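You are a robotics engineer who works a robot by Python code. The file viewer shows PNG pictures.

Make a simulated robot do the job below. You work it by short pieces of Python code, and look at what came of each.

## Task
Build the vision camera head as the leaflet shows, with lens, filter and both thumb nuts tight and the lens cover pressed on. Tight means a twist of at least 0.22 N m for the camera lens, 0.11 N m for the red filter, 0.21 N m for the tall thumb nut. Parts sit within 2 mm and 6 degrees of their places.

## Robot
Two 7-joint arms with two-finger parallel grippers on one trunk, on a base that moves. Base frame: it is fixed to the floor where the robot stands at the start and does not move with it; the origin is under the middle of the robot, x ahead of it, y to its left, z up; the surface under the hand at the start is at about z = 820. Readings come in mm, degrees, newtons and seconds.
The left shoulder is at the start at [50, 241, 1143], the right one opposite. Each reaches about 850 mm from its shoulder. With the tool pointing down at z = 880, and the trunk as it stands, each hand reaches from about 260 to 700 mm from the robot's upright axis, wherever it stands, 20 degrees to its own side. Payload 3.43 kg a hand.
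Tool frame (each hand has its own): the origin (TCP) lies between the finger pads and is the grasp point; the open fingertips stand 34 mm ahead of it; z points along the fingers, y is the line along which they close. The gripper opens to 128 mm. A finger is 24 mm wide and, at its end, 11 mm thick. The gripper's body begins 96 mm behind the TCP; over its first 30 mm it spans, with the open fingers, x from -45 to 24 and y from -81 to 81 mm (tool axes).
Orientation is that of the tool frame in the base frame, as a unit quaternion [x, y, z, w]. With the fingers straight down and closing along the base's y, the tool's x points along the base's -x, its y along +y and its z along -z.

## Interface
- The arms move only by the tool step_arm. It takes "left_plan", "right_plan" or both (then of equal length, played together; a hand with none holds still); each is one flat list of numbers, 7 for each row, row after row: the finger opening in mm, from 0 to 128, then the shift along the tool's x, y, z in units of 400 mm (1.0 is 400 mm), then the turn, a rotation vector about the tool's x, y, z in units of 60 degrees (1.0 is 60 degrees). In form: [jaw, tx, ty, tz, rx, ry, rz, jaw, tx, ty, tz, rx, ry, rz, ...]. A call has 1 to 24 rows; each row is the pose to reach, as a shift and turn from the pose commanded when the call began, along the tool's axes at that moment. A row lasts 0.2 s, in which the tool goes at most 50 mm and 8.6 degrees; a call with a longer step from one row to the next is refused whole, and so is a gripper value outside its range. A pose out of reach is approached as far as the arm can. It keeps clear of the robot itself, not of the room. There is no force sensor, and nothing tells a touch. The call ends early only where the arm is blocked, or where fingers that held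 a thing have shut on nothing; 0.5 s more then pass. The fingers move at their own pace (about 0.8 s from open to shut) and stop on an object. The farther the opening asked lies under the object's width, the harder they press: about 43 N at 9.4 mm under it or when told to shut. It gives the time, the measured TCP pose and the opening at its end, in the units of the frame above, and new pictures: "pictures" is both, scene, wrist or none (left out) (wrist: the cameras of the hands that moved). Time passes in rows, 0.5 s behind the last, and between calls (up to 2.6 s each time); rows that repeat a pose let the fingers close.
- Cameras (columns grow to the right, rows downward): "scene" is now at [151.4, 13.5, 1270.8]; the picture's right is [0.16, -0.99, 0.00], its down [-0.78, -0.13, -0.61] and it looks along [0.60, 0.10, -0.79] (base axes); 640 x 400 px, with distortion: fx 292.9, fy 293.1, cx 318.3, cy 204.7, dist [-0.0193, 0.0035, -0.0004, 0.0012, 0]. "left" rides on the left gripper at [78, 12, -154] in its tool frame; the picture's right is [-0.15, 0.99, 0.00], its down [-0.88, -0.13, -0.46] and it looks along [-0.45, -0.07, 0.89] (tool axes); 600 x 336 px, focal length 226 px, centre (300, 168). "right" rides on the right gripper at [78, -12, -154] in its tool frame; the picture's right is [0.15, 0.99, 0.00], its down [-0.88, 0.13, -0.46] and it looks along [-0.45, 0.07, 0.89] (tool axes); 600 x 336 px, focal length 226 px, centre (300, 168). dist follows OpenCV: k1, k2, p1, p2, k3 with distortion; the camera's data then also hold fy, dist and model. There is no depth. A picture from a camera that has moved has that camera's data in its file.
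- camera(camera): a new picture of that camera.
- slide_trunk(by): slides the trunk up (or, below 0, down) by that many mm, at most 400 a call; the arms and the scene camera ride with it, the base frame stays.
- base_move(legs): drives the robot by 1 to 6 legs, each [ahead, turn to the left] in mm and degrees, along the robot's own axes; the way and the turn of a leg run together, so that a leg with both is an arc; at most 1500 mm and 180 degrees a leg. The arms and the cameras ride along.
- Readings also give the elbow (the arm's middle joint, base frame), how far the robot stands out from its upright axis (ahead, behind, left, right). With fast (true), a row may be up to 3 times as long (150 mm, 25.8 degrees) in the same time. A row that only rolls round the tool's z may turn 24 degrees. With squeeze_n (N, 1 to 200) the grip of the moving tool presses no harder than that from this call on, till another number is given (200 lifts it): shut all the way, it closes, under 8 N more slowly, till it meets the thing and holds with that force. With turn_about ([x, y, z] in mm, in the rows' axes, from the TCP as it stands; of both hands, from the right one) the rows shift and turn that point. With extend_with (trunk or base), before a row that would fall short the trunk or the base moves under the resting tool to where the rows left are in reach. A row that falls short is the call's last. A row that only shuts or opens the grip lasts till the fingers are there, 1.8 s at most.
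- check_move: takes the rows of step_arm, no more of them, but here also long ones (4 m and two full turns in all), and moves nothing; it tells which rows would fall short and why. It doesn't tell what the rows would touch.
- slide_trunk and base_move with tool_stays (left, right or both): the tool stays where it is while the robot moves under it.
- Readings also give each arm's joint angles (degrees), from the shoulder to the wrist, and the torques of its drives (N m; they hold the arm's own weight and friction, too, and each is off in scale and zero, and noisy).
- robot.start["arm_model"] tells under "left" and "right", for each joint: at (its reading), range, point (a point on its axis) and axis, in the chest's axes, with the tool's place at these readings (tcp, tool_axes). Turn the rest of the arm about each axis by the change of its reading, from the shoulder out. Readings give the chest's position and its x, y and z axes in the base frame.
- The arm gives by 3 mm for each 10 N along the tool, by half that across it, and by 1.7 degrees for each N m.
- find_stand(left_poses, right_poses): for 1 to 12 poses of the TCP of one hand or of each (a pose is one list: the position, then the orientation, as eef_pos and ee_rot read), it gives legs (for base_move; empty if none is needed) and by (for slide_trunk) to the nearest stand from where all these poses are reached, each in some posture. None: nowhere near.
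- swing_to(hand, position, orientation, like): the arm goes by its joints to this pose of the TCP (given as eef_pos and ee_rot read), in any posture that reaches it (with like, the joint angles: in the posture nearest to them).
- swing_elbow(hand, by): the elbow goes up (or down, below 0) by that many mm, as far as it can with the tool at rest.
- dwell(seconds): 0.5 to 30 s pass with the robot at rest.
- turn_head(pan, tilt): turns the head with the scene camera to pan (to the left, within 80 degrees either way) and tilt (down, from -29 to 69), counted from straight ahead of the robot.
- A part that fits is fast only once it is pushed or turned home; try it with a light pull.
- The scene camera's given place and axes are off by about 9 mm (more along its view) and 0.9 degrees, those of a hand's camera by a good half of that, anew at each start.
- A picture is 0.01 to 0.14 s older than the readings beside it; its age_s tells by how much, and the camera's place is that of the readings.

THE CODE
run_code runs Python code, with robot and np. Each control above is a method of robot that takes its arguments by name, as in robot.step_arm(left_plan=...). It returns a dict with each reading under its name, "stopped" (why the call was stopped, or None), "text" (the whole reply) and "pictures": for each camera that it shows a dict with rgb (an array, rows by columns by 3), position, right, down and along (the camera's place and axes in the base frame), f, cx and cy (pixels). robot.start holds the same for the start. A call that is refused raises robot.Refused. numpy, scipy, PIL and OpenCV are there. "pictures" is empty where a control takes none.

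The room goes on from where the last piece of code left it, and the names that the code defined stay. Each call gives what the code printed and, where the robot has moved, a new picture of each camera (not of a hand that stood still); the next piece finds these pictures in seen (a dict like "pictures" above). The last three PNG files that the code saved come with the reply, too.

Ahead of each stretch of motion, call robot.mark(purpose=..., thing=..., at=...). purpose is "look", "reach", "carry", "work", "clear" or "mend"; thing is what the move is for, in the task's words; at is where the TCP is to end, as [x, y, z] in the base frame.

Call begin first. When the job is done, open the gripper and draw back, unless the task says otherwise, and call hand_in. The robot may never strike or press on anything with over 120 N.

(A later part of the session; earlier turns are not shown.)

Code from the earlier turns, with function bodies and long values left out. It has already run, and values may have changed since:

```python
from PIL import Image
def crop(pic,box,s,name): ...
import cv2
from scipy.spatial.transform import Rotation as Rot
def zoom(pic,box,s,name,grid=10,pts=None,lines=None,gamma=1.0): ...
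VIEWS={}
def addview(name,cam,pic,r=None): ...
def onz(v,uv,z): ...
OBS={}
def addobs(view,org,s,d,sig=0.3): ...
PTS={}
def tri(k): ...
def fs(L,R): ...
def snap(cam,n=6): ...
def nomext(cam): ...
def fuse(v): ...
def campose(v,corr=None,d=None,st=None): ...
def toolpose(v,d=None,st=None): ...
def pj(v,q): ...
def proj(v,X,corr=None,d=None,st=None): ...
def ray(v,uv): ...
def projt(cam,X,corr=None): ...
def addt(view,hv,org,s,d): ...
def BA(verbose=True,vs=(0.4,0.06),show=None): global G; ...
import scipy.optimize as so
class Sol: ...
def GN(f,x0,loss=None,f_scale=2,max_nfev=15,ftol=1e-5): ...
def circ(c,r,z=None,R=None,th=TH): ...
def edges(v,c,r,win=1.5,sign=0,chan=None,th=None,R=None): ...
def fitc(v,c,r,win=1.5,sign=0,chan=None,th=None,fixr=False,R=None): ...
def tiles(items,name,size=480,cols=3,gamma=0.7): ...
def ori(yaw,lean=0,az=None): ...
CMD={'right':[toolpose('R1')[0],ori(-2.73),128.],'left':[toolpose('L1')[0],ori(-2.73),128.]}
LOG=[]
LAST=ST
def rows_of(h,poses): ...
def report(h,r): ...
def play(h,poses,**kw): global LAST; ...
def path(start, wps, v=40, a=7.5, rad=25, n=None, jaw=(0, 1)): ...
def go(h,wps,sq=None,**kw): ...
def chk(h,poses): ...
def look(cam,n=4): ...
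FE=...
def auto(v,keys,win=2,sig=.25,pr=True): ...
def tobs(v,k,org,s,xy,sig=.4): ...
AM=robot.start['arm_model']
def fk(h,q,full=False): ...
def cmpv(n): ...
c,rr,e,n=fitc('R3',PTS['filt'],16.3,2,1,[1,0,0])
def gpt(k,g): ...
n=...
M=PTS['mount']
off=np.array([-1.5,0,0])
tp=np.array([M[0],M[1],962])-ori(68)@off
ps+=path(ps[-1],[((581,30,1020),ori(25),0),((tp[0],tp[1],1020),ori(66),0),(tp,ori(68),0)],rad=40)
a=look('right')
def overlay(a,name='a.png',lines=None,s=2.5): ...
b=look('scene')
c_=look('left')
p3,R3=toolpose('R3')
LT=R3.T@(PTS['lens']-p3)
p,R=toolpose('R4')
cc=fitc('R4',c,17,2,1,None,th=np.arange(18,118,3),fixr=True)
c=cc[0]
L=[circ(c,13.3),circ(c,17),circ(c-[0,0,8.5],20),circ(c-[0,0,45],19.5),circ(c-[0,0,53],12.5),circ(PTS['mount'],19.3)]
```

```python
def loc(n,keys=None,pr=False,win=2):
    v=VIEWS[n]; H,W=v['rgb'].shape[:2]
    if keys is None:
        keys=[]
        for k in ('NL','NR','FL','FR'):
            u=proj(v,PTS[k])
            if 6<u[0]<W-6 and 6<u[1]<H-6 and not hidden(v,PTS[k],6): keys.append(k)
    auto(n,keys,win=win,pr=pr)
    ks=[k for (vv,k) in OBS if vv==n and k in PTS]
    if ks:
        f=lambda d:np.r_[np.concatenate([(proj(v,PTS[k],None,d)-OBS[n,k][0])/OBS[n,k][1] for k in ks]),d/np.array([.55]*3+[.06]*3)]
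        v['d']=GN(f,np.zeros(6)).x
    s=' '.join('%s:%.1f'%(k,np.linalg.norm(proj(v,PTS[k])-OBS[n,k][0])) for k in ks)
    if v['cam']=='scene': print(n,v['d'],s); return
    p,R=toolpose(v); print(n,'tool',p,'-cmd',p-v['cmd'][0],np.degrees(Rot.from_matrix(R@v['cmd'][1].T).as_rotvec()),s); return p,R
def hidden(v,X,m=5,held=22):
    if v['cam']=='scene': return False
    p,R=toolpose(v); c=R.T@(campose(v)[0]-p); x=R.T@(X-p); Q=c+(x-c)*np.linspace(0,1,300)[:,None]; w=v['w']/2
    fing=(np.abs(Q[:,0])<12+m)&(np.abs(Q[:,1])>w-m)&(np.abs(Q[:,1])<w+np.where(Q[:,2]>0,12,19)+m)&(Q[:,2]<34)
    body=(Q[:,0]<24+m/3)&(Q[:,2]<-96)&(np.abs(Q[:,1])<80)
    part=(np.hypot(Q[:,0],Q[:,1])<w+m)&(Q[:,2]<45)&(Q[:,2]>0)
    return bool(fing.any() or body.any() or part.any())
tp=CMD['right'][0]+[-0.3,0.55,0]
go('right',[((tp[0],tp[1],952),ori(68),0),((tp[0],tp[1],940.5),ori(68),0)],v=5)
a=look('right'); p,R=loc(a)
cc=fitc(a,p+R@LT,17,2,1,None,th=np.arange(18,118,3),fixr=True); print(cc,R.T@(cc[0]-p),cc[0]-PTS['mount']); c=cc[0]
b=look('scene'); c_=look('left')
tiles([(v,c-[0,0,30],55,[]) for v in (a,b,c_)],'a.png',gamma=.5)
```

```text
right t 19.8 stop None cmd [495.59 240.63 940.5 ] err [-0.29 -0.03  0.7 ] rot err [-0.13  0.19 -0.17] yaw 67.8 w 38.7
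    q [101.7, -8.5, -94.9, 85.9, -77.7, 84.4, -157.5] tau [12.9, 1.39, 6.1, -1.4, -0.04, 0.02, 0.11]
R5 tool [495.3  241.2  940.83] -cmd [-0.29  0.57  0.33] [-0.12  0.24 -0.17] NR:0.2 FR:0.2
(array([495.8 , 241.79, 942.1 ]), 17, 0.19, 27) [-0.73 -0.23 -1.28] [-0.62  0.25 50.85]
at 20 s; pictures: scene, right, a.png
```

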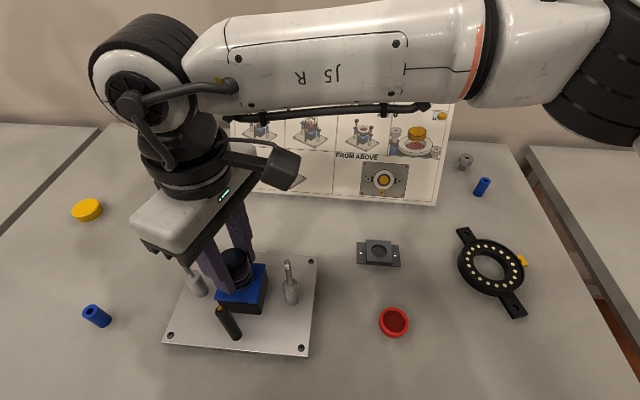

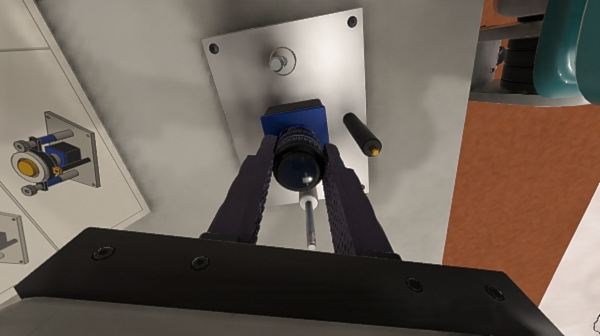

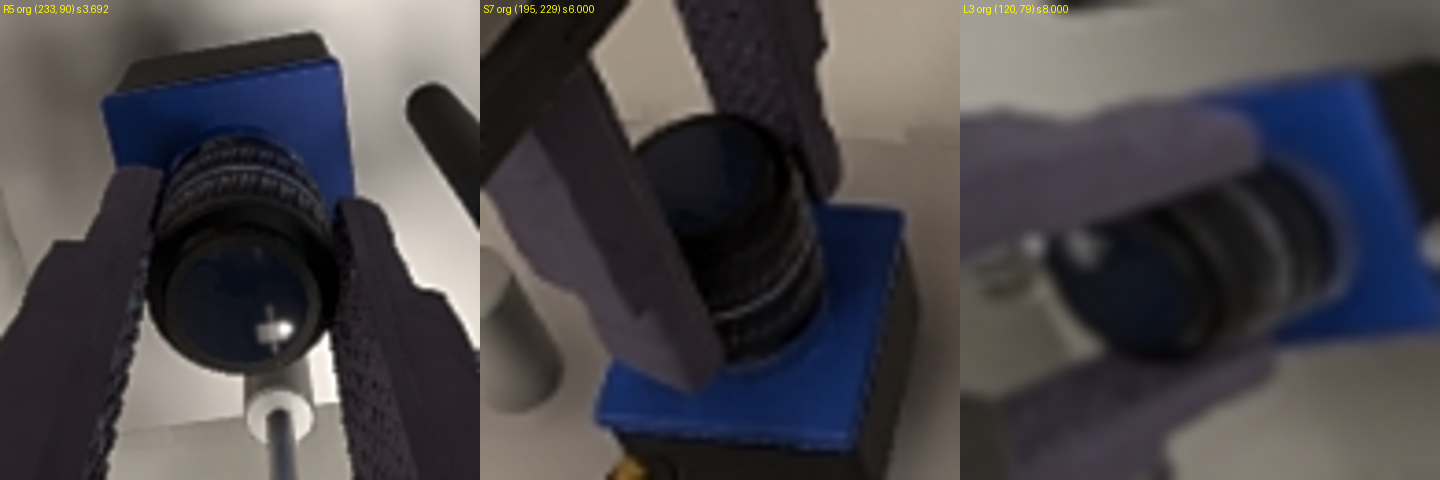

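```python
def force(h,r,r0):
    p,R,ax,pt=fk(h,r[h+'_joint angles'],True); J=np.cross(ax,p-pt)/1000; Jw=ax
    dt=np.array(r[h+'_joint torques'])-np.array(r0[h+'_joint torques']); w=1/np.array([.5,.5,.3,.3,.1,.1,.05])
    F=np.linalg.lstsq(J*w[:,None],-dt*w,rcond=None)[0]; print('    F on tool (chest axes)',F,'dtau',dt); return F
REF=LAST
tp=CMD['right'][0]+[0.4,-0.2,-3]
go('right',[(tp,ori(68),0)],v=5); force('right',LAST,REF)
a=look('right'); p,R=loc(a)
cc=fitc(a,p+R@LT,17,2,1,None,th=np.arange(18,118,3),fixr=True); print(cc,R.T@(cc[0]-p),cc[0]-PTS['mount']); c=cc[0]
```

```text
right t 20.5 stop None cmd [495.99 240.43 937.5 ] err [-0.69 -0.63  0.1 ] rot err [-0.22  0.13 -0.27] yaw 67.7 w 38.7
    q [101.5, -8.6, -95.2, 85.7, -78.0, 84.3, -157.5] tau [12.36, 1.01, 7.24, -1.42, 0.31, -0.73, 0.02]
    F on tool (chest axes) [ 1.37 -2.99 -0.63] dtau [-0.54 -0.38  1.14 -0.02  0.35 -0.75 -0.09]
R6 tool [496.15 240.47 937.77] -cmd [0.16 0.04 0.27] [-0.22  0.1  -0.23] NR:0.2 FR:0.2
(array([497.22, 240.21, 939.04]), 17, 0.06, 22) [-0.16 -1.09 -1.27] [ 0.8  -1.34 47.78]
at 21 s; pictures: scene
```

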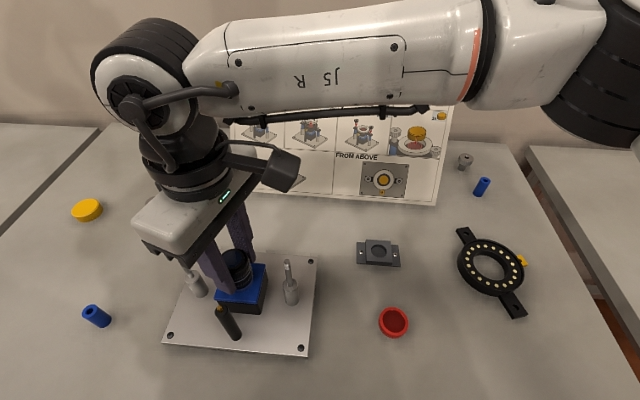

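```python
b=look('scene'); c_=look('left')
c=PTS['mount']+[0,0,48]
L=[circ(c,13.3),circ(c,17),circ(c-[0,0,45],19.5)]
tiles([(v,c-[0,0,30],55,l) for l in ([],L) for v in (a,b,c_)],'a.png',gamma=.5)
def side(ns,box,s,name,gamma=.5):
    ims=[zoom(VIEWS[n],box,s,'/tmp/t.jpg',grid=10,gamma=gamma) for n in ns]
    W=Image.new('RGB',(sum(i.width for i in ims),ims[0].height))
    for i,im in enumerate(ims): W.paste(im,(i*im.width,0))
    W.save(name)
side(['R4','R5','R6'],(265,115,335,200),7,'b.png')
```

```text
at 21 s; pictures: a.png, b.png
```

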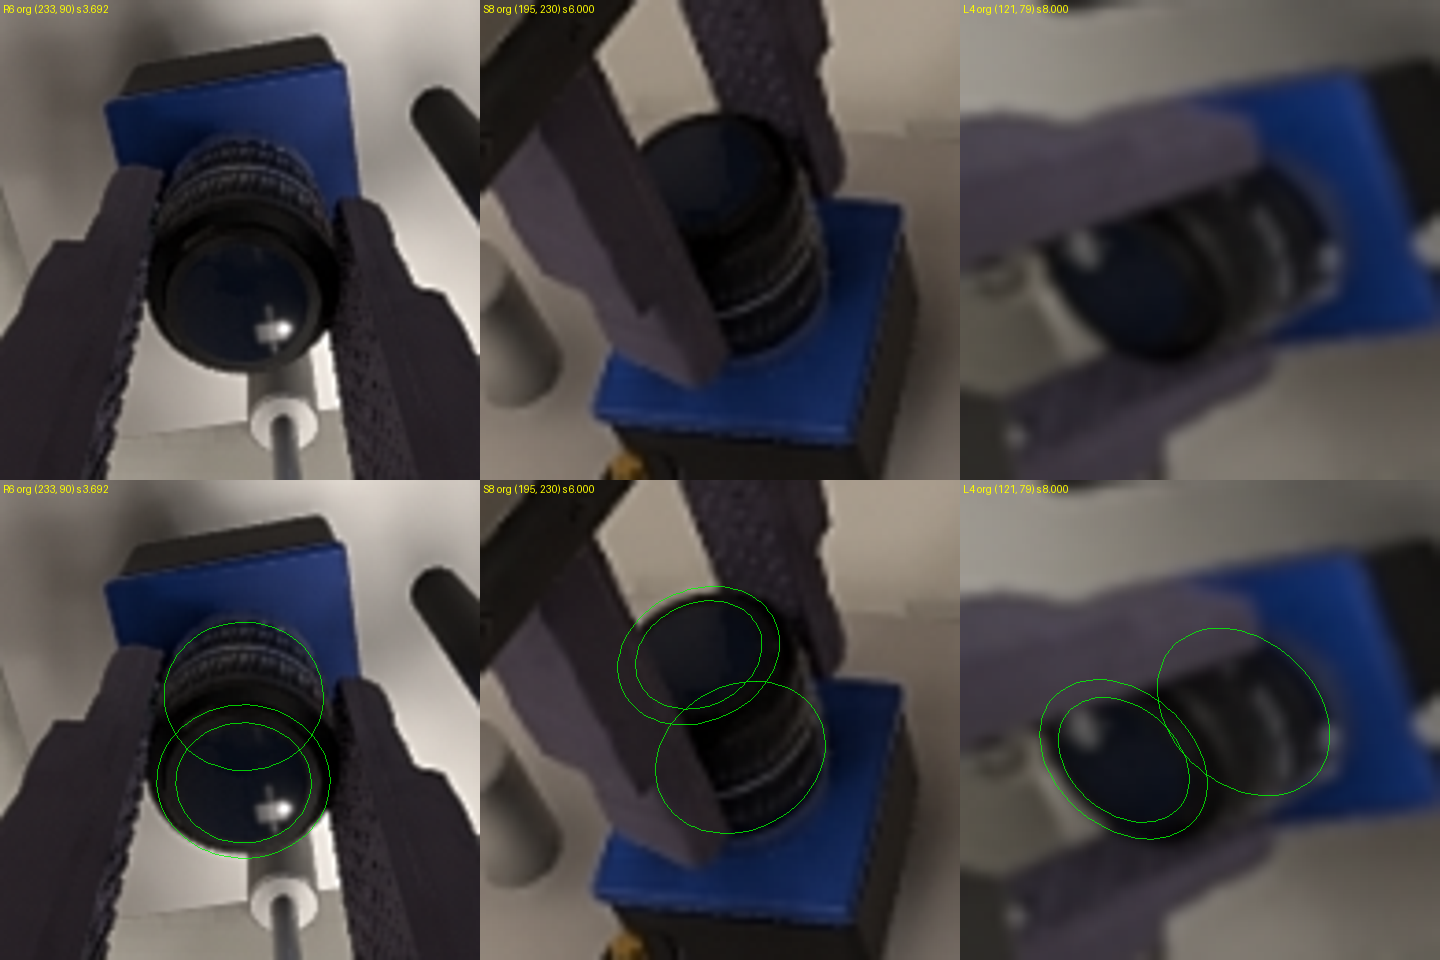

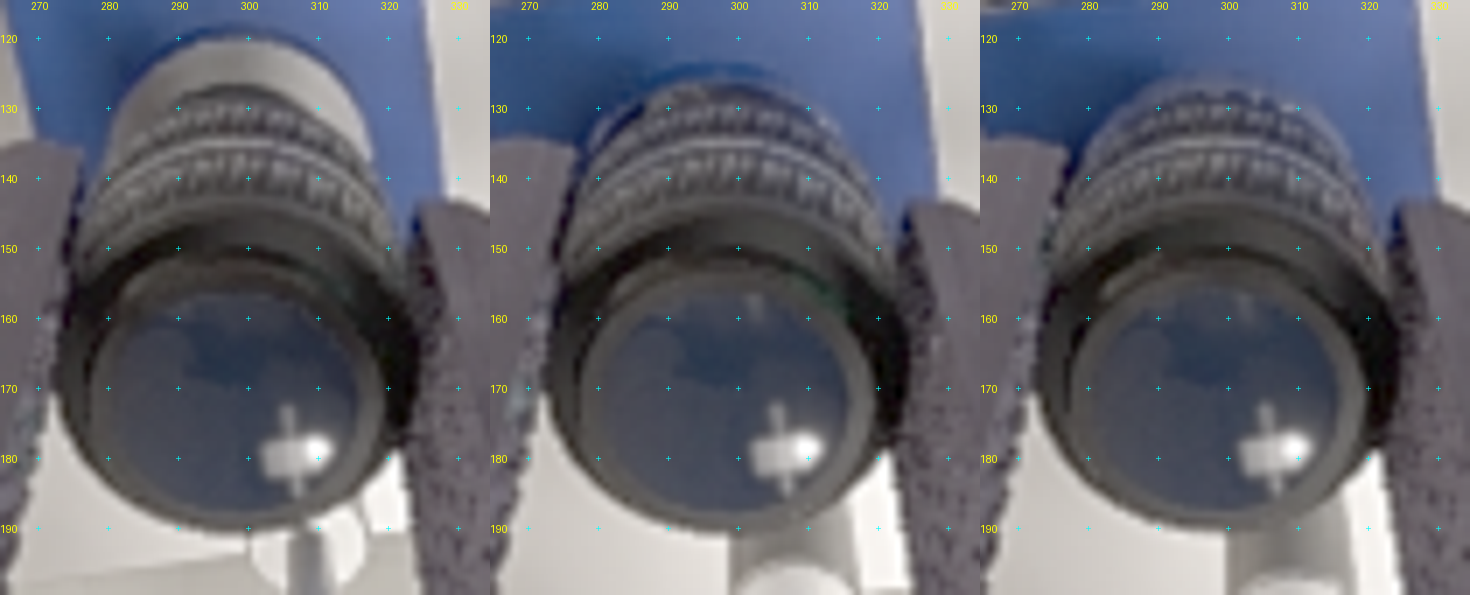

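```python
robot.mark(purpose="work", thing="camera lens", at=[496.4,241.5,935])
YAW={'right':68.,'left':-2.73}
def screw(h,C,off,deg,dz,step=20,w=0,**kw):
    n=int(np.ceil(abs(deg)/step)); z0=CMD[h][0][2]; ps=[]
    for i in range(1,n+1):
        R=ori(YAW[h]-deg*i/n); ps.append((np.array([C[0],C[1],z0+dz*i/n])-R@np.array([off[0],off[1],0]),R,w))
    YAW[h]-=deg
    return play(h,ps,**kw)
M=PTS['mount'].copy(); off=(-0.6,-0.2); C=M+[0,-0.3,0]
screw('right',C,off,120,-1.5); force('right',LAST,REF)
a=look('right'); p,R=loc(a)
side(['R6',a],(265,115,335,200),7,'b.png')
```

```text
right t 22.2 stop None cmd [496.21 241.84 936.  ] err [0.79 0.06 1.  ] rot err [ 0.2   0.16 -0.57] yaw -52.6 w 38.7
    q [108.8, -9.8, -102.4, 85.7, -69.7, 76.5, -39.2] tau [11.9, 0.93, 5.46, -2.45, 0.21, -0.83, 0.12]
    F on tool (chest axes) [ 0.   -3.37  3.65] dtau [-1.   -0.46 -0.64 -1.05  0.25 -0.85  0.01]
R7 tool [495.81 242.47 937.6 ] -cmd [-0.4   0.63  1.6 ] [ 0.15  0.13 -0.56] NL:0.2 NR:0.3 FL:0.2 FR:0.1
at 22 s; pictures: scene, right, b.png
```

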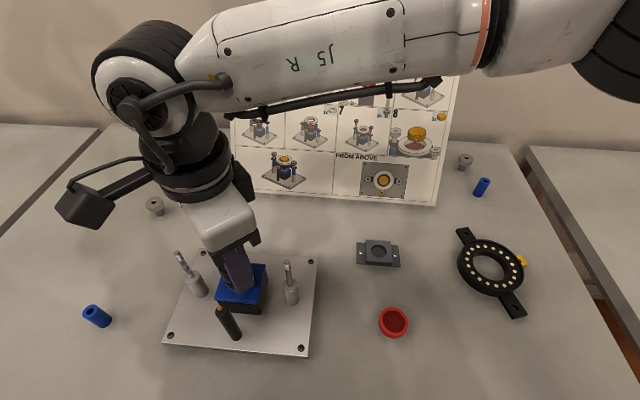

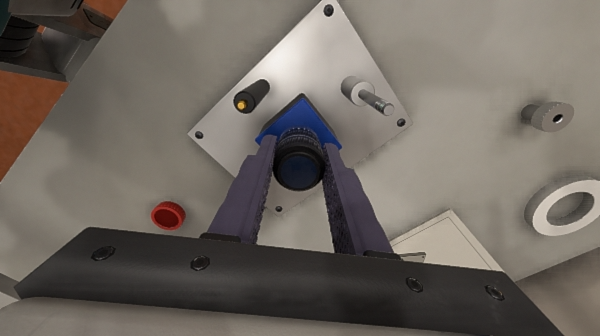

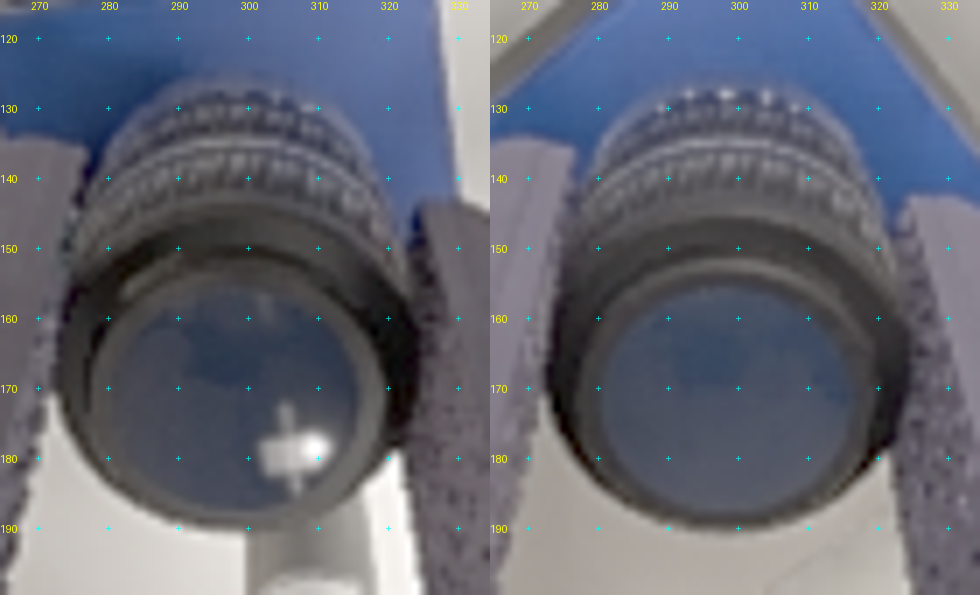

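```python
screw('right',C,off,200,-0.7,squeeze_n=12); force('right',LAST,REF)
a=look('right'); p,R=loc(a)
side(['R7',a],(265,115,335,200),7,'b.png')
```

```text
right t 24.5 stop None cmd [496.41 240.61 935.3 ] err [-1.01 -0.71  2.7 ] rot err [-0.23 -0.12 -0.43] yaw 107.6 w 38.8
    q [123.5, -14.8, -116.3, 85.8, -50.5, 63.0, 152.3] tau [11.12, 3.1, 4.11, -3.88, 0.16, -0.77, 0.14]
    F on tool (chest axes) [-2.35 -2.78  3.46] dtau [-1.78  1.71 -1.99 -2.48  0.2  -0.79  0.03]
R8 tool [496.7  240.37 937.3 ] -cmd [ 0.29 -0.24  2.  ] [-0.17 -0.12 -0.4 ] NL:0.1 NR:0.2 FL:0.1 FR:0.1
at 25 s; pictures: scene, right, b.png
```

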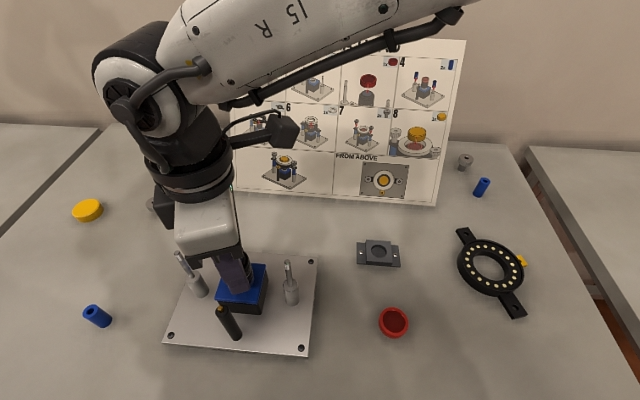

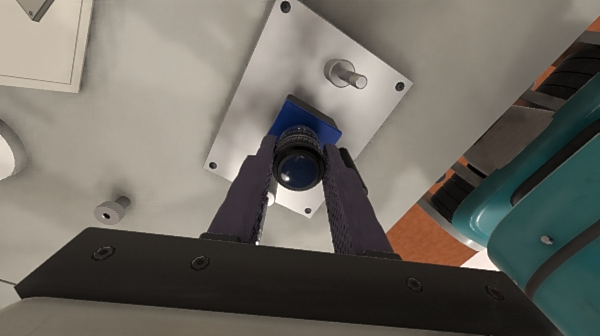

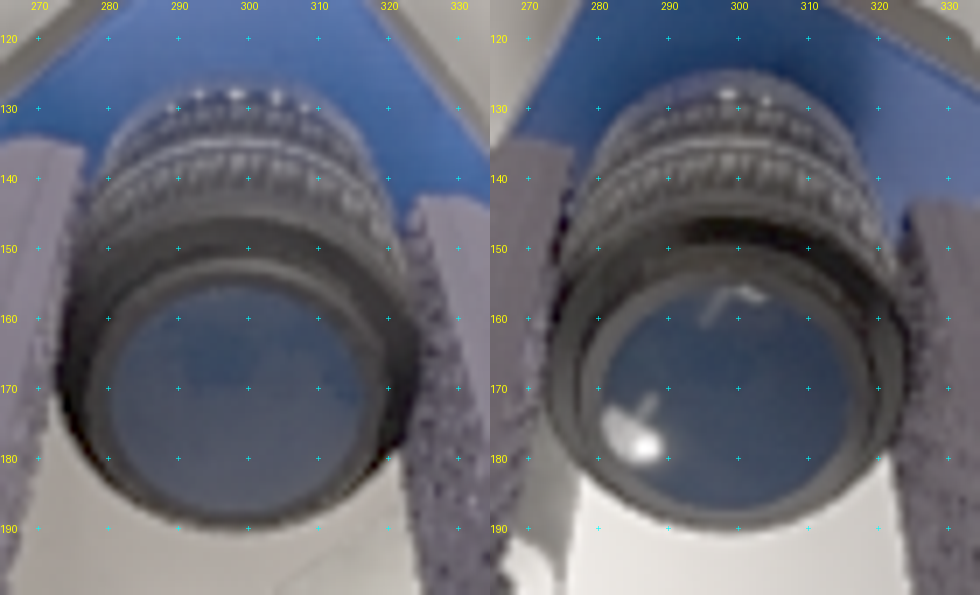

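```python
def grip(h,w,**kw): return play(h,[(CMD[h][0],CMD[h][1],w)],**kw)
def spin(h,C,off,y0,deg,z0,dz,w,step=20):
    n=int(np.ceil(abs(deg)/step)); ps=[]
    for i in range(1,n+1):
        R=ori(y0-deg*i/n); ps.append((np.array([C[0],C[1],z0+dz*i/n])-R@np.array([off[0],off[1],0]),R,w))
    return ps
def regrip(h,C,deg,z,w,sq):
    ps=[(CMD[h][0],CMD[h][1],w)]+spin(h,C,(0,0),YAW[h],-deg,CMD[h][0][2],z-CMD[h][0][2],w,23); YAW[h]+=deg
    ps.append((ps[-1][0],ps[-1][1],0)); return play(h,ps,squeeze_n=sq)
regrip('right',M,320,936.3,54,14); REF=LAST
a=look('right'); p,R=loc(a)
screw('right',M,(0,0),100,-0.4); force('right',LAST,REF)
b=look('right'); p,R=loc(b)
side([a,b],(265,115,335,200),7,'b.png')
```

```text
right t 29.9 stop None cmd [496.42 241.55 936.3 ] err [0.08 1.15 0.9 ] rot err [-0.25 -0.03 -0.17] yaw 67.8 w 39.6
    q [97.3, -8.8, -91.7, 85.2, -82.6, 88.0, -157.0] tau [12.23, 0.58, 6.12, 0.3, 0.65, -0.01, 0.09]
R9 tool [496.98 243.05 937.47] -cmd [0.56 1.5  1.17] [-0.23 -0.   -0.1 ] NR:0.1 FR:0.2
right t 31.5 stop None cmd [496.42 241.55 935.9 ] err [ 1.18 -0.95  2.1 ] rot err [-0.19  0.17 -0.27] yaw -32.3 w 39.6
    q [101.3, -8.7, -95.6, 85.3, -78.0, 84.0, -57.8] tau [11.83, -1.56, 6.89, -0.79, 0.5, -1.65, 0.13]
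    F on tool (chest axes) [-0.69 -7.01  2.56] dtau [-0.4  -2.14  0.77 -1.09 -0.15 -1.64  0.04]
R10 tool [497.87 240.93 937.39] -cmd [ 1.45 -0.62  1.49] [-0.2   0.17 -0.24] NL:0.1 NR:0.1 FL:0.1
at 31 s; pictures: scene, right, b.png
```

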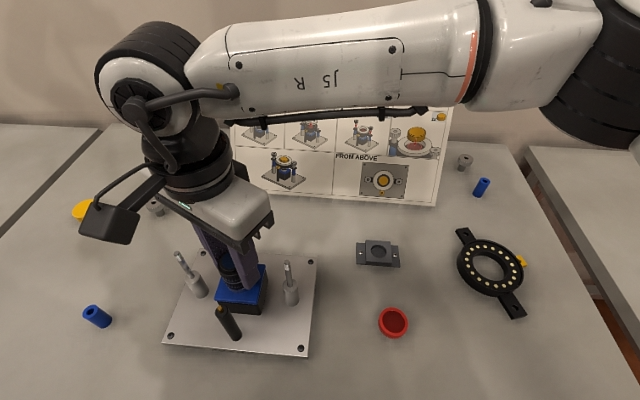

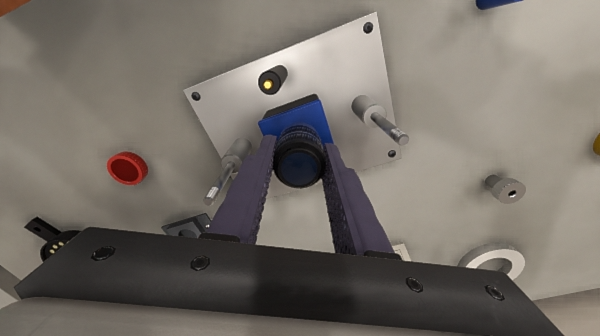

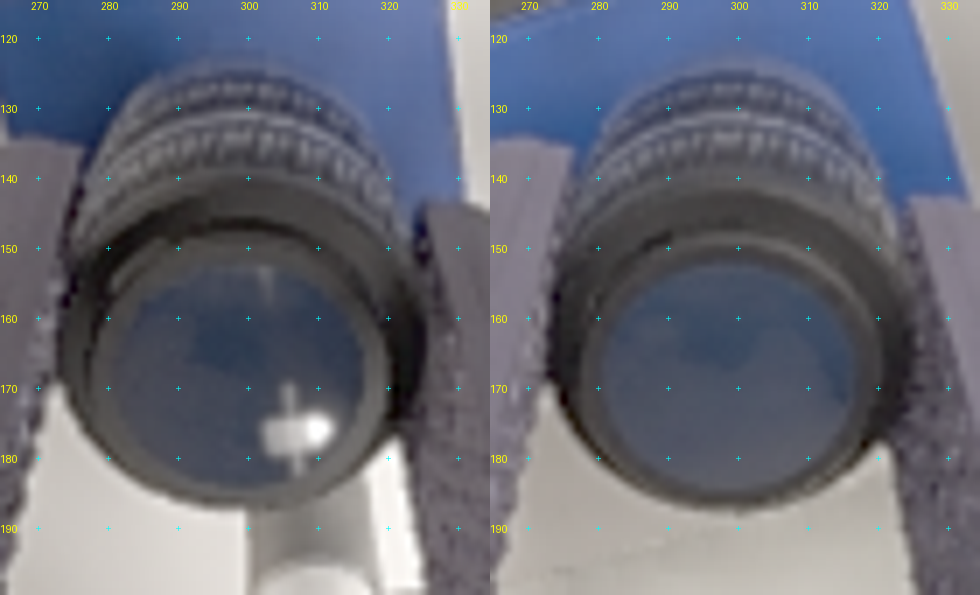

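```python
C=M+[-0.1,-0.6,0]
for d in (70,70,70):
    r=screw('right',C,(1.6,0),d,-0.15,step=18)
    if r['right_joint torques'][6]>0.25: break
force('right',LAST,REF)
a=look('right'); p,R=loc(a)
side([b,a],(265,115,335,200),7,'b.png')
```

```text
Traceback (most recent call last):
  File "code30", line 4, in <module>
    r=screw('right',C,(1.6,0),d,-0.15,step=18)
  File "code27", line 9, in screw
    return play(h,ps,**kw)
  File "code17", line 23, in play
    ch=poses[i:i+24]; r=robot.step_arm(**{h+'_plan':rows_of(h,ch)},**kw); LAST=r
                        ~~~~~~~~~~~~~~^^^^^^^^^^^^^^^^^^^^^^^^^^^^^^^^^^
Refused: row 1 steps farther than a row can; nothing moved
at 31 s; pictures: scene
```

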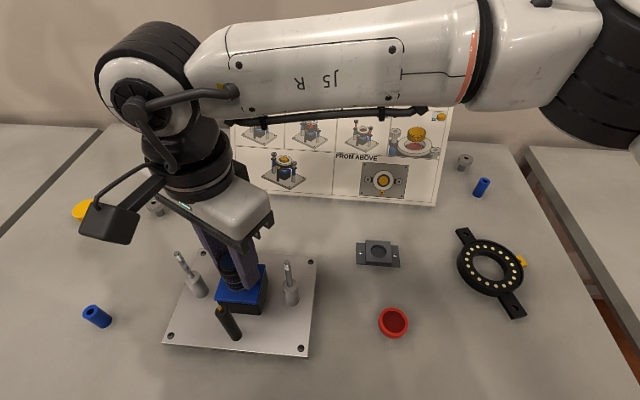

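```python
YAW['right']=-32.
def screw(h,C,off,deg,dz,step=20,w=0,**kw):
    e=CMD[h][0]-(np.array([C[0],C[1],CMD[h][0][2]])-ori(YAW[h])@np.array([off[0],off[1],0]))
    ps=spin(h,C,off,YAW[h],deg,CMD[h][0][2],dz,w,step); n=len(ps)
    ps=[(p+e*max(0,1-(i+1)/min(n,5)),R,w) for i,(p,R,w) in enumerate(ps)]
    try: r=play(h,ps,**kw)
    except robot.Refused:
        if step<=8: raise
        return screw(h,C,off,deg,dz,8,w,**kw)
    YAW[h]-=deg; return r
for d in (70,70,70):
    r=screw('right',C,(1.6,0),d,-0.15,step=18)
    if r['right_joint torques'][6]>0.25: break
force('right',LAST,REF)
a=look('right'); p,R=loc(a)
side([b,a],(265,115,335,200),7,'b.png')
```

```text
right t 32.6 stop None cmd [495.99 239.38 935.75] err [-0.09 -1.08  1.65] rot err [-0.13  0.34 -0.02] yaw -102.0 w 39.6
    q [106.7, -9.1, -100.4, 85.9, -72.1, 78.8, 10.8] tau [12.01, 0.9, 5.31, -2.36, 0.19, -0.59, 0.12]
right t 33.8 stop None cmd [494.74 240.72 935.6 ] err [-0.24  1.28  1.2 ] rot err [-0.02  0.34 -0.43] yaw -172.4 w 39.6
    q [112.2, -10.4, -105.6, 86.1, -65.6, 73.1, 79.3] tau [12.54, 2.25, 5.94, -2.82, 0.09, -0.48, 0.03]
right t 35.0 stop None cmd [495.57 242.36 935.45] err [-0.17  0.34  2.55] rot err [ 0.    0.   -0.26] yaw 117.7 w 39.6
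    q [120.7, -13.9, -113.7, 85.6, -54.4, 65.3, 144.4] tau [11.23, 3.04, 4.95, -4.13, 0.38, -0.71, 0.09]
    F on tool (chest axes) [-4.22 -2.68 -0.65] dtau [-1.    2.46 -1.17 -4.43 -0.27 -0.7   0.  ]
R11 tool [495.79 242.9  936.84] -cmd [0.22 0.54 1.39] [-0.02  0.   -0.21] NL:0.1 NR:0.3 FL:0.3
at 35 s; pictures: scene, right, b.png
```

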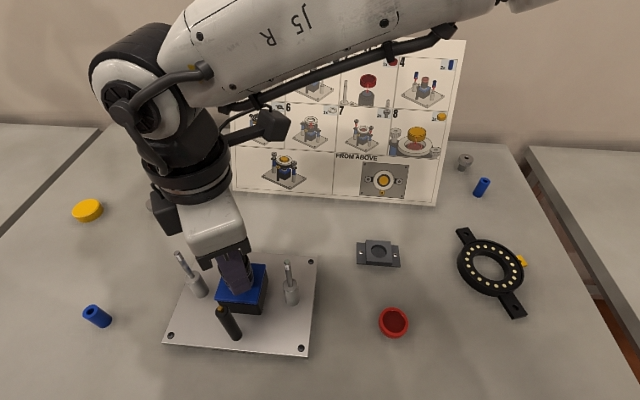

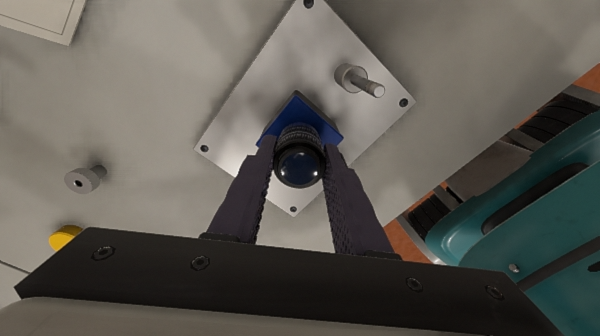

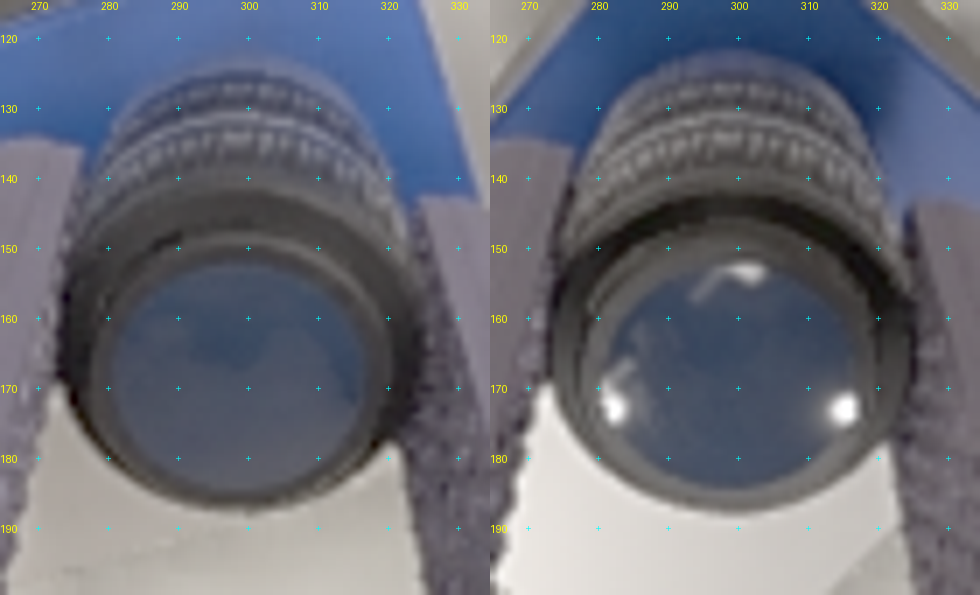

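```python
def regrip(h,C,deg,z,w,sq):
    e=np.r_[(CMD[h][0]-C)[:2],0]; ps=spin(h,C,(0,0),YAW[h],-deg,CMD[h][0][2],z-CMD[h][0][2],w,23); n=len(ps)
    ps=[(CMD[h][0],CMD[h][1],w)]+[(p+e*(1-(i+1)/n),R,w) for i,(p,R,w) in enumerate(ps)]
    ps.append((ps[-1][0],ps[-1][1],0)); r=play(h,ps,squeeze_n=sq); YAW[h]+=deg; return r
regrip('right',M-[0.5,1.3,0],315,935.6,54,14); REF=LAST
b=look('right'); p,R=loc(b); off=(R.T@(M-p))[:2]*[1,0]; print(off)
for d in (110,110,105):
    r=screw('right',C,off,d,-0.25,step=22)
    if r['right_joint torques'][6]>0.25: break
a=look('right'); p,R=loc(a)
side([b,a],(265,115,335,200),7,'b.png')
```

```text
right t 40.4 stop None cmd [495.92 240.25 935.6 ] err [-0.32  0.25  1.  ] rot err [ 0.02  0.16 -0.09] yaw 72.9 w 39.3
    q [96.9, -8.2, -91.3, 85.9, -83.0, 88.1, -161.8] tau [11.99, 0.5, 6.26, -0.28, 0.71, 0.1, 0.04]
R12 tool [496.64 241.69 936.01] -cmd [0.72 1.45 0.41] [ 0.11  0.12 -0.09] NR:0.1 FR:0.2
[0.26 0.  ]
right t 42.0 stop None cmd [496.53 240.79 935.35] err [-0.83 -0.79  1.05] rot err [-0.15 -0.07 -0.34] yaw -37.3 w 39.2
    q [101.5, -8.7, -95.7, 85.8, -78.3, 83.7, -52.3] tau [12.63, 0.98, 6.46, -1.18, 0.41, -0.53, 0.13]
right t 43.4 stop None cmd [496.1  240.81 935.1 ] err [-1.   -0.81  1.  ] rot err [-0.17  0.19 -0.26] yaw -147.3 w 39.2
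    q [109.8, -10.1, -103.6, 85.6, -68.4, 75.6, 54.9] tau [12.41, 1.58, 6.14, -2.77, 0.16, -0.68, 0.07]
right t 44.9 stop None cmd [496.24 241.19 934.85] err [-0.44  0.21  0.85] rot err [ 0.16  0.03 -0.43] yaw 107.6 w 39.2
    q [120.6, -13.5, -113.8, 85.9, -54.4, 65.0, 154.4] tau [12.11, 3.62, 5.04, -3.95, 0.31, -0.09, 0.08]
R13 tool [496.4  241.65 935.6 ] -cmd [0.16 0.46 0.75] [ 0.2   0.06 -0.44] NL:0.0 NR:0.1 FL:0.2
at 45 s; pictures: scene, right, b.png
```

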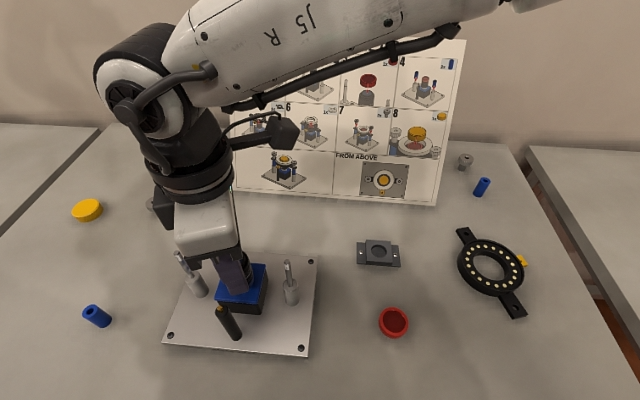

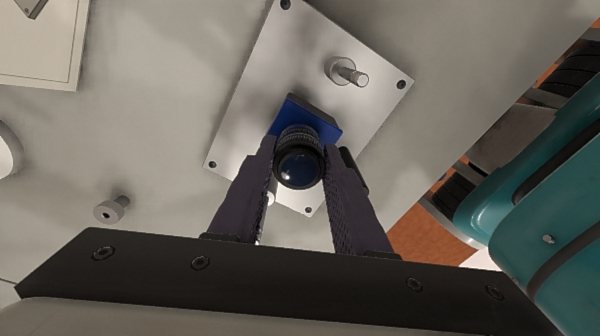

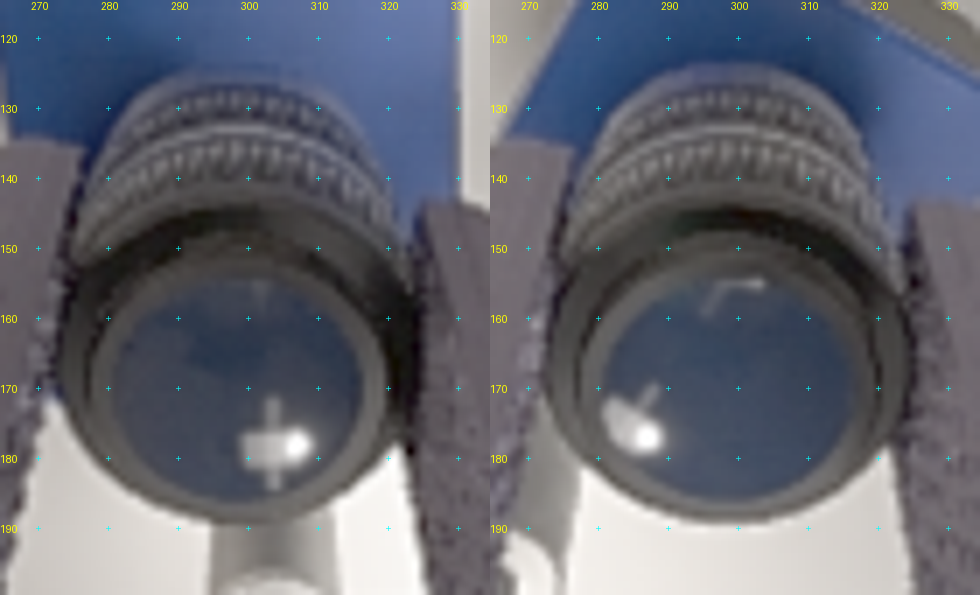

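```python
for n in ('R5','R6','R7','R8','R9','R10','R11','R12','R13'):
    v=VIEWS[n]; ks=[k for k in ('pin',) if not hidden(v,PTS[k],5)]
    auto(n,ks,pr=False)
BA(show=['mount','postL','postR','pin'],vs=(.5,.06))
M=PTS['mount'].copy()
def zfit(n,z0,r,sign,th,chan=None):
    v=VIEWS[n]; z=z0
    for w in (2,1.2):
        e=edges(v,[M[0],M[1],z],r,w,sign,chan,th)
        f=lambda x:np.linalg.norm(onz(v,e,x[0])[:,:2]-M[:2],axis=1)-r
        z=so.least_squares(f,[z],loss='cauchy',f_scale=.2).x[0]
    return round(z,2)
for n in ('R6','R7','R8','R9','R10','R11','R12','R13'):
    p,R=toolpose(n); yaw=np.degrees(np.arctan2(-R[0,1],R[1,1]))
    print(n,round(yaw),p,zfit(n,938,17,1,yaw+np.arange(-30,46,3)))
b=look('scene',8); c_=look('left',8)
side(['S8',b],(215,245,262,300),12,'a.png'); side(['L4',c_],(125,88,175,128),13,'b.png')
```

```text
cost 66.4 373 G [  23.31 -105.22   53.22   29.2    11.54   64.84   33.83] stand {0: array([ 0.26, -0.09,  0.01]), 1: array([0., 0., 0.])}
scene [ 0.69  3.43 10.36 -0.48 -0.12 -0.78] [0.65 0.86 0.87 0.09 0.08 0.07]
left [ 3.29  4.53  1.39 -0.2  -0.13 -0.25] [0.14 0.34 0.67 0.08 0.06 0.05]
right [ 0.33 -0.84  7.34  0.31  0.14 -0.07] [0.12 0.33 0.65 0.06 0.04 0.05]
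tool res [0.64 0.12 0.76 0.32 0.4  0.4  0.23 0.72 0.67 0.37 0.24 0.46 0.82 0.69 1.63 0.27 0.6  0.64 0.6  1.25 1.19 0.65 0.32 0.09 0.27 0.45 0.45 0.2  0.44 0.76 0.49]
mount [496.37 241.35 891.42] [0.23 0.26 0.72] L0:0.2 L1:0.1 R0:0.1 R1:0.2 R2:0.2 S0:0.0 S1:0.1 S4:0.1
pin [436.65 245.67 929.77] [0.22 0.21 0.69] L0:0.1 L1:0.2 R0:0.3 R1:0.3 R10:0.1 R12:0.2 R4:0.1 R5:0.0 R6:0.1 R7:0.0 R9:0.1 S0:0.4 S1:0.2 S4:0.1
postL [501.42 313.4  945.06] [0.28 0.37 0.72] L0:1.7 R0:0.8 R1:0.0 R4:0.1 S0:0.7 S1:0.4 S4:0.6
postR [491.3  169.32 945.06] [0.27 0.32 0.72] L1:1.5 R0:0.4 R1:0.3 R2:0.5 S0:0.3 S1:0.3 S4:0.8
R6 68 [495.98 240.44 937.65] 937.8
R7 -53 [495.93 242.15 937.53] 937.94
R8 108 [496.5  240.29 937.3 ] 937.5
R9 68 [496.88 243.01 937.35] 937.44
R10 -32 [498.01 240.66 937.37] 937.88
R11 118 [495.59 242.83 936.84] 937.41
R12 73 [496.33 241.73 936.32] 937.05
R13 108 [496.23 241.62 935.59] 936.23
at 45 s; pictures: a.png, b.png
```

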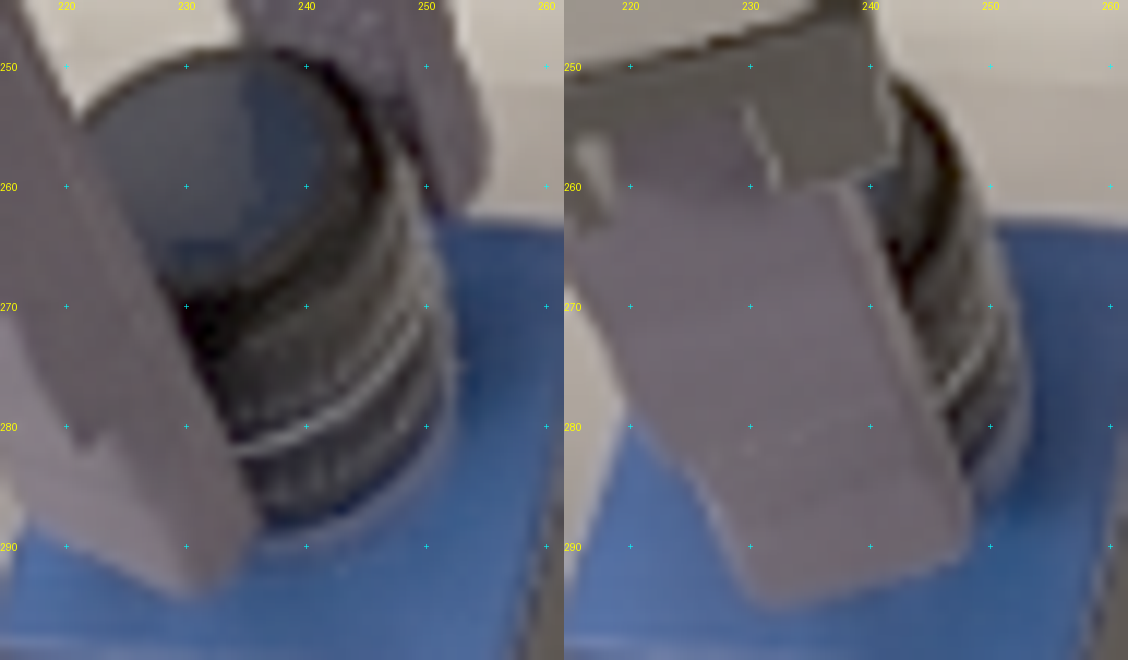

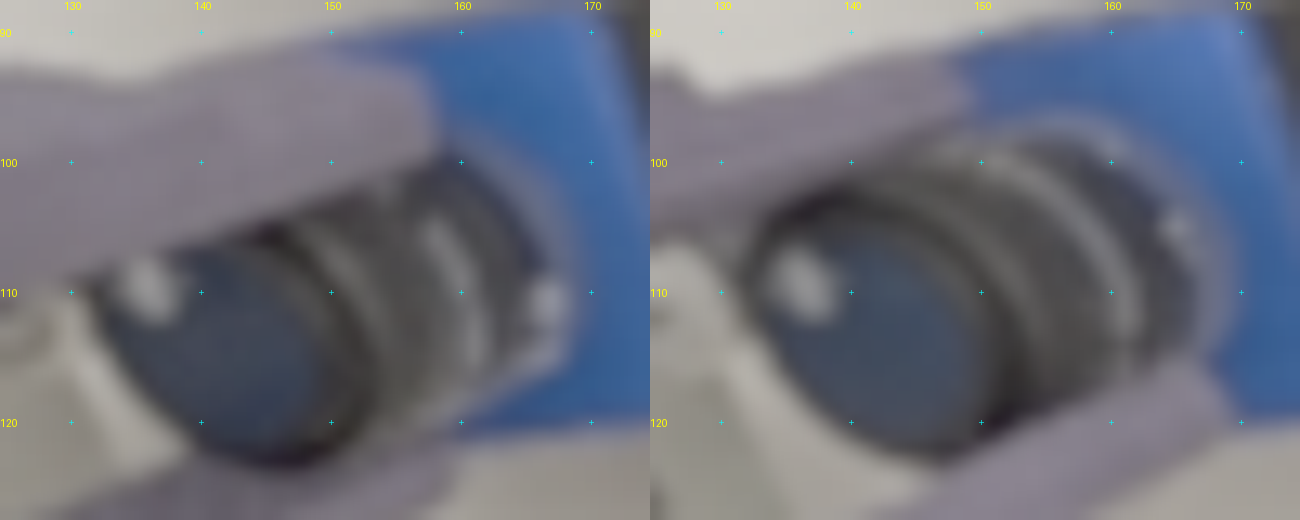

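```python
regrip('right',M-[0.5,1.2,0],325,935.0,54,14); REF=LAST
b=look('right'); p,R=loc(b); off=(R.T@(M-p))[:2]*[1,0]; print(off); C=M+[0,-0.4,0]
for d in (110,110,105):
    r=screw('right',C,off,d,-0.3,step=22)
    if r['right_joint torques'][6]>0.25: break
a=look('right'); p,R=loc(a)
side([b,a],(265,115,335,200),7,'b.png')
for n in (b,a):
    p,R=toolpose(n); yaw=np.degrees(np.arctan2(-R[0,1],R[1,1])); print(n,round(yaw),p,zfit(n,937,17,1,yaw+np.arange(-30,46,3)))
```

```text
right t 50.6 stop None cmd [495.87 240.15 935.  ] err [0.03 1.55 0.8 ] rot err [-0.18 -0.14  0.01] yaw 73.0 w 39.1
    q [97.3, -8.6, -91.8, 85.6, -82.6, 88.0, -161.9] tau [12.44, 0.26, 6.42, 0.08, 0.61, 0.06, 0.12]
R14 tool [496.27 241.84 935.86] -cmd [0.39 1.69 0.86] [-0.26 -0.09 -0.04] NR:0.0 FR:0.0
[ 0.26 -0.  ]
right t 52.2 stop None cmd [496.58 240.8  934.7 ] err [-0.78 -0.8   1.4 ] rot err [-0.11  0.04 -0.3 ] yaw -37.3 w 39.2
    q [102.1, -8.7, -96.3, 85.7, -77.3, 83.1, -52.7] tau [12.51, 1.14, 5.96, -1.61, 0.21, 0.02, 0.07]
right t 53.7 stop None cmd [496.16 240.81 934.4 ] err [-1.56  0.29  1.  ] rot err [ 0.25 -0.04 -0.23] yaw -147.2 w 39.2
    q [108.7, -9.7, -102.5, 85.9, -69.8, 76.4, 55.6] tau [12.35, 1.43, 6.74, -1.89, 0.54, -0.73, 0.11]
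right t 55.2 stop None cmd [496.29 241.2  934.1 ] err [-0.79  0.5   1.2 ] rot err [ 0.09 -0.07 -0.43] yaw 107.6 w 39.2
    q [119.8, -13.5, -113.3, 85.8, -55.6, 65.5, 155.1] tau [11.55, 2.56, 4.73, -3.35, 0.17, -0.9, 0.12]
R15 tool [496.11 241.57 934.95] -cmd [-0.19  0.37  0.85] [ 0.08 -0.09 -0.48] NL:0.1 NR:0.1 FL:0.0
R14 73 [496.27 241.84 935.86] 936.49
R15 108 [496.11 241.57 934.95] 935.39
at 55 s; pictures: scene, b.png
```

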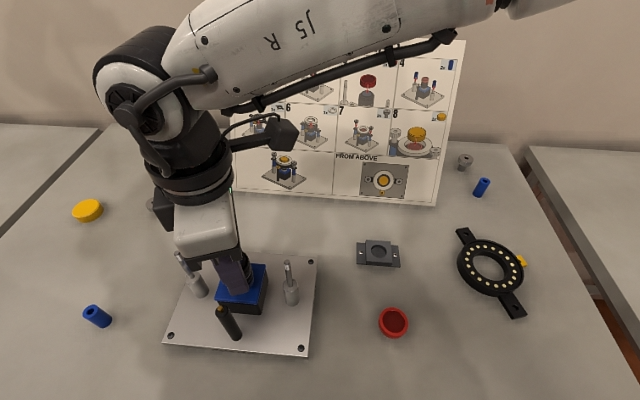

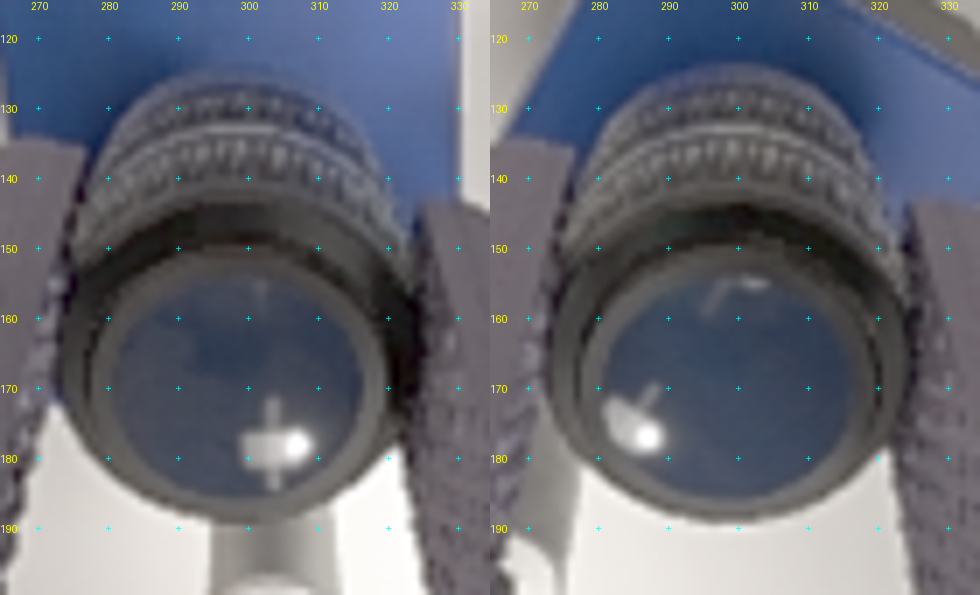

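```python
regrip('right',M-[0.5,1.2,0],325,934.3,54,14); REF=LAST
b=look('right'); p,R=loc(b); off=(R.T@(M-p))[:2]*[1,0]; print(off); C=M+[0,-0.4,0]
for d in (110,110,105):
    r=screw('right',C,off,d,-0.3,step=22)
    if r['right_joint torques'][6]>0.25: break
a=look('right'); p,R=loc(a)
side([b,a],(265,115,335,200),7,'b.png')
for n in (b,a):
    p,R=toolpose(n); yaw=np.degrees(np.arctan2(-R[0,1],R[1,1])); print(n,round(yaw),p,zfit(n,936,17,1,yaw+np.arange(-30,46,3)))
```

```text
right t 60.9 stop None cmd [495.87 240.15 934.3 ] err [ 0.73  0.15 -0.5 ] rot err [-0.16  0.02 -0.09] yaw 72.9 w 39.3
    q [96.2, -8.5, -91.2, 85.6, -83.7, 88.6, -161.8] tau [13.27, 0.62, 6.99, -1.12, 0.09, 0.1, 0.02]
R16 tool [496.47 241.48 933.72] -cmd [ 0.59  1.33 -0.58] [-0.19  0.05 -0.02] NR:0.1 FR:0.0
[0. 0.]
right t 62.4 stop None cmd [496.38 240.95 934.  ] err [-0.18 -0.25 -0.5 ] rot err [ 0.11 -0.04 -0.2 ] yaw -37.2 w 39.3
    q [101.3, -8.5, -95.8, 86.0, -78.3, 83.5, -52.3] tau [14.81, 0.52, 7.75, -1.35, 0.53, 0.12, 0.02]
right t 63.9 stop None cmd [496.37 240.95 933.7 ] err [-0.17 -0.05  1.1 ] rot err [-0.08 -0.14 -0.01] yaw -147.0 w 39.5
    q [108.7, -9.9, -102.5, 85.7, -70.1, 76.5, 55.4] tau [11.73, 1.29, 6.92, -1.09, 1.26, -0.73, 0.36]
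R17 tool [497.11 241.58 935.06] -cmd [0.74 0.62 1.36] [-0.08 -0.18 -0.05] NL:0.1 NR:0.0 FR:0.1
R16 73 [496.47 241.48 933.72] 935.44
R17 -147 [497.11 241.58 935.06] 935.23
at 64 s; pictures: scene, right, b.png
```

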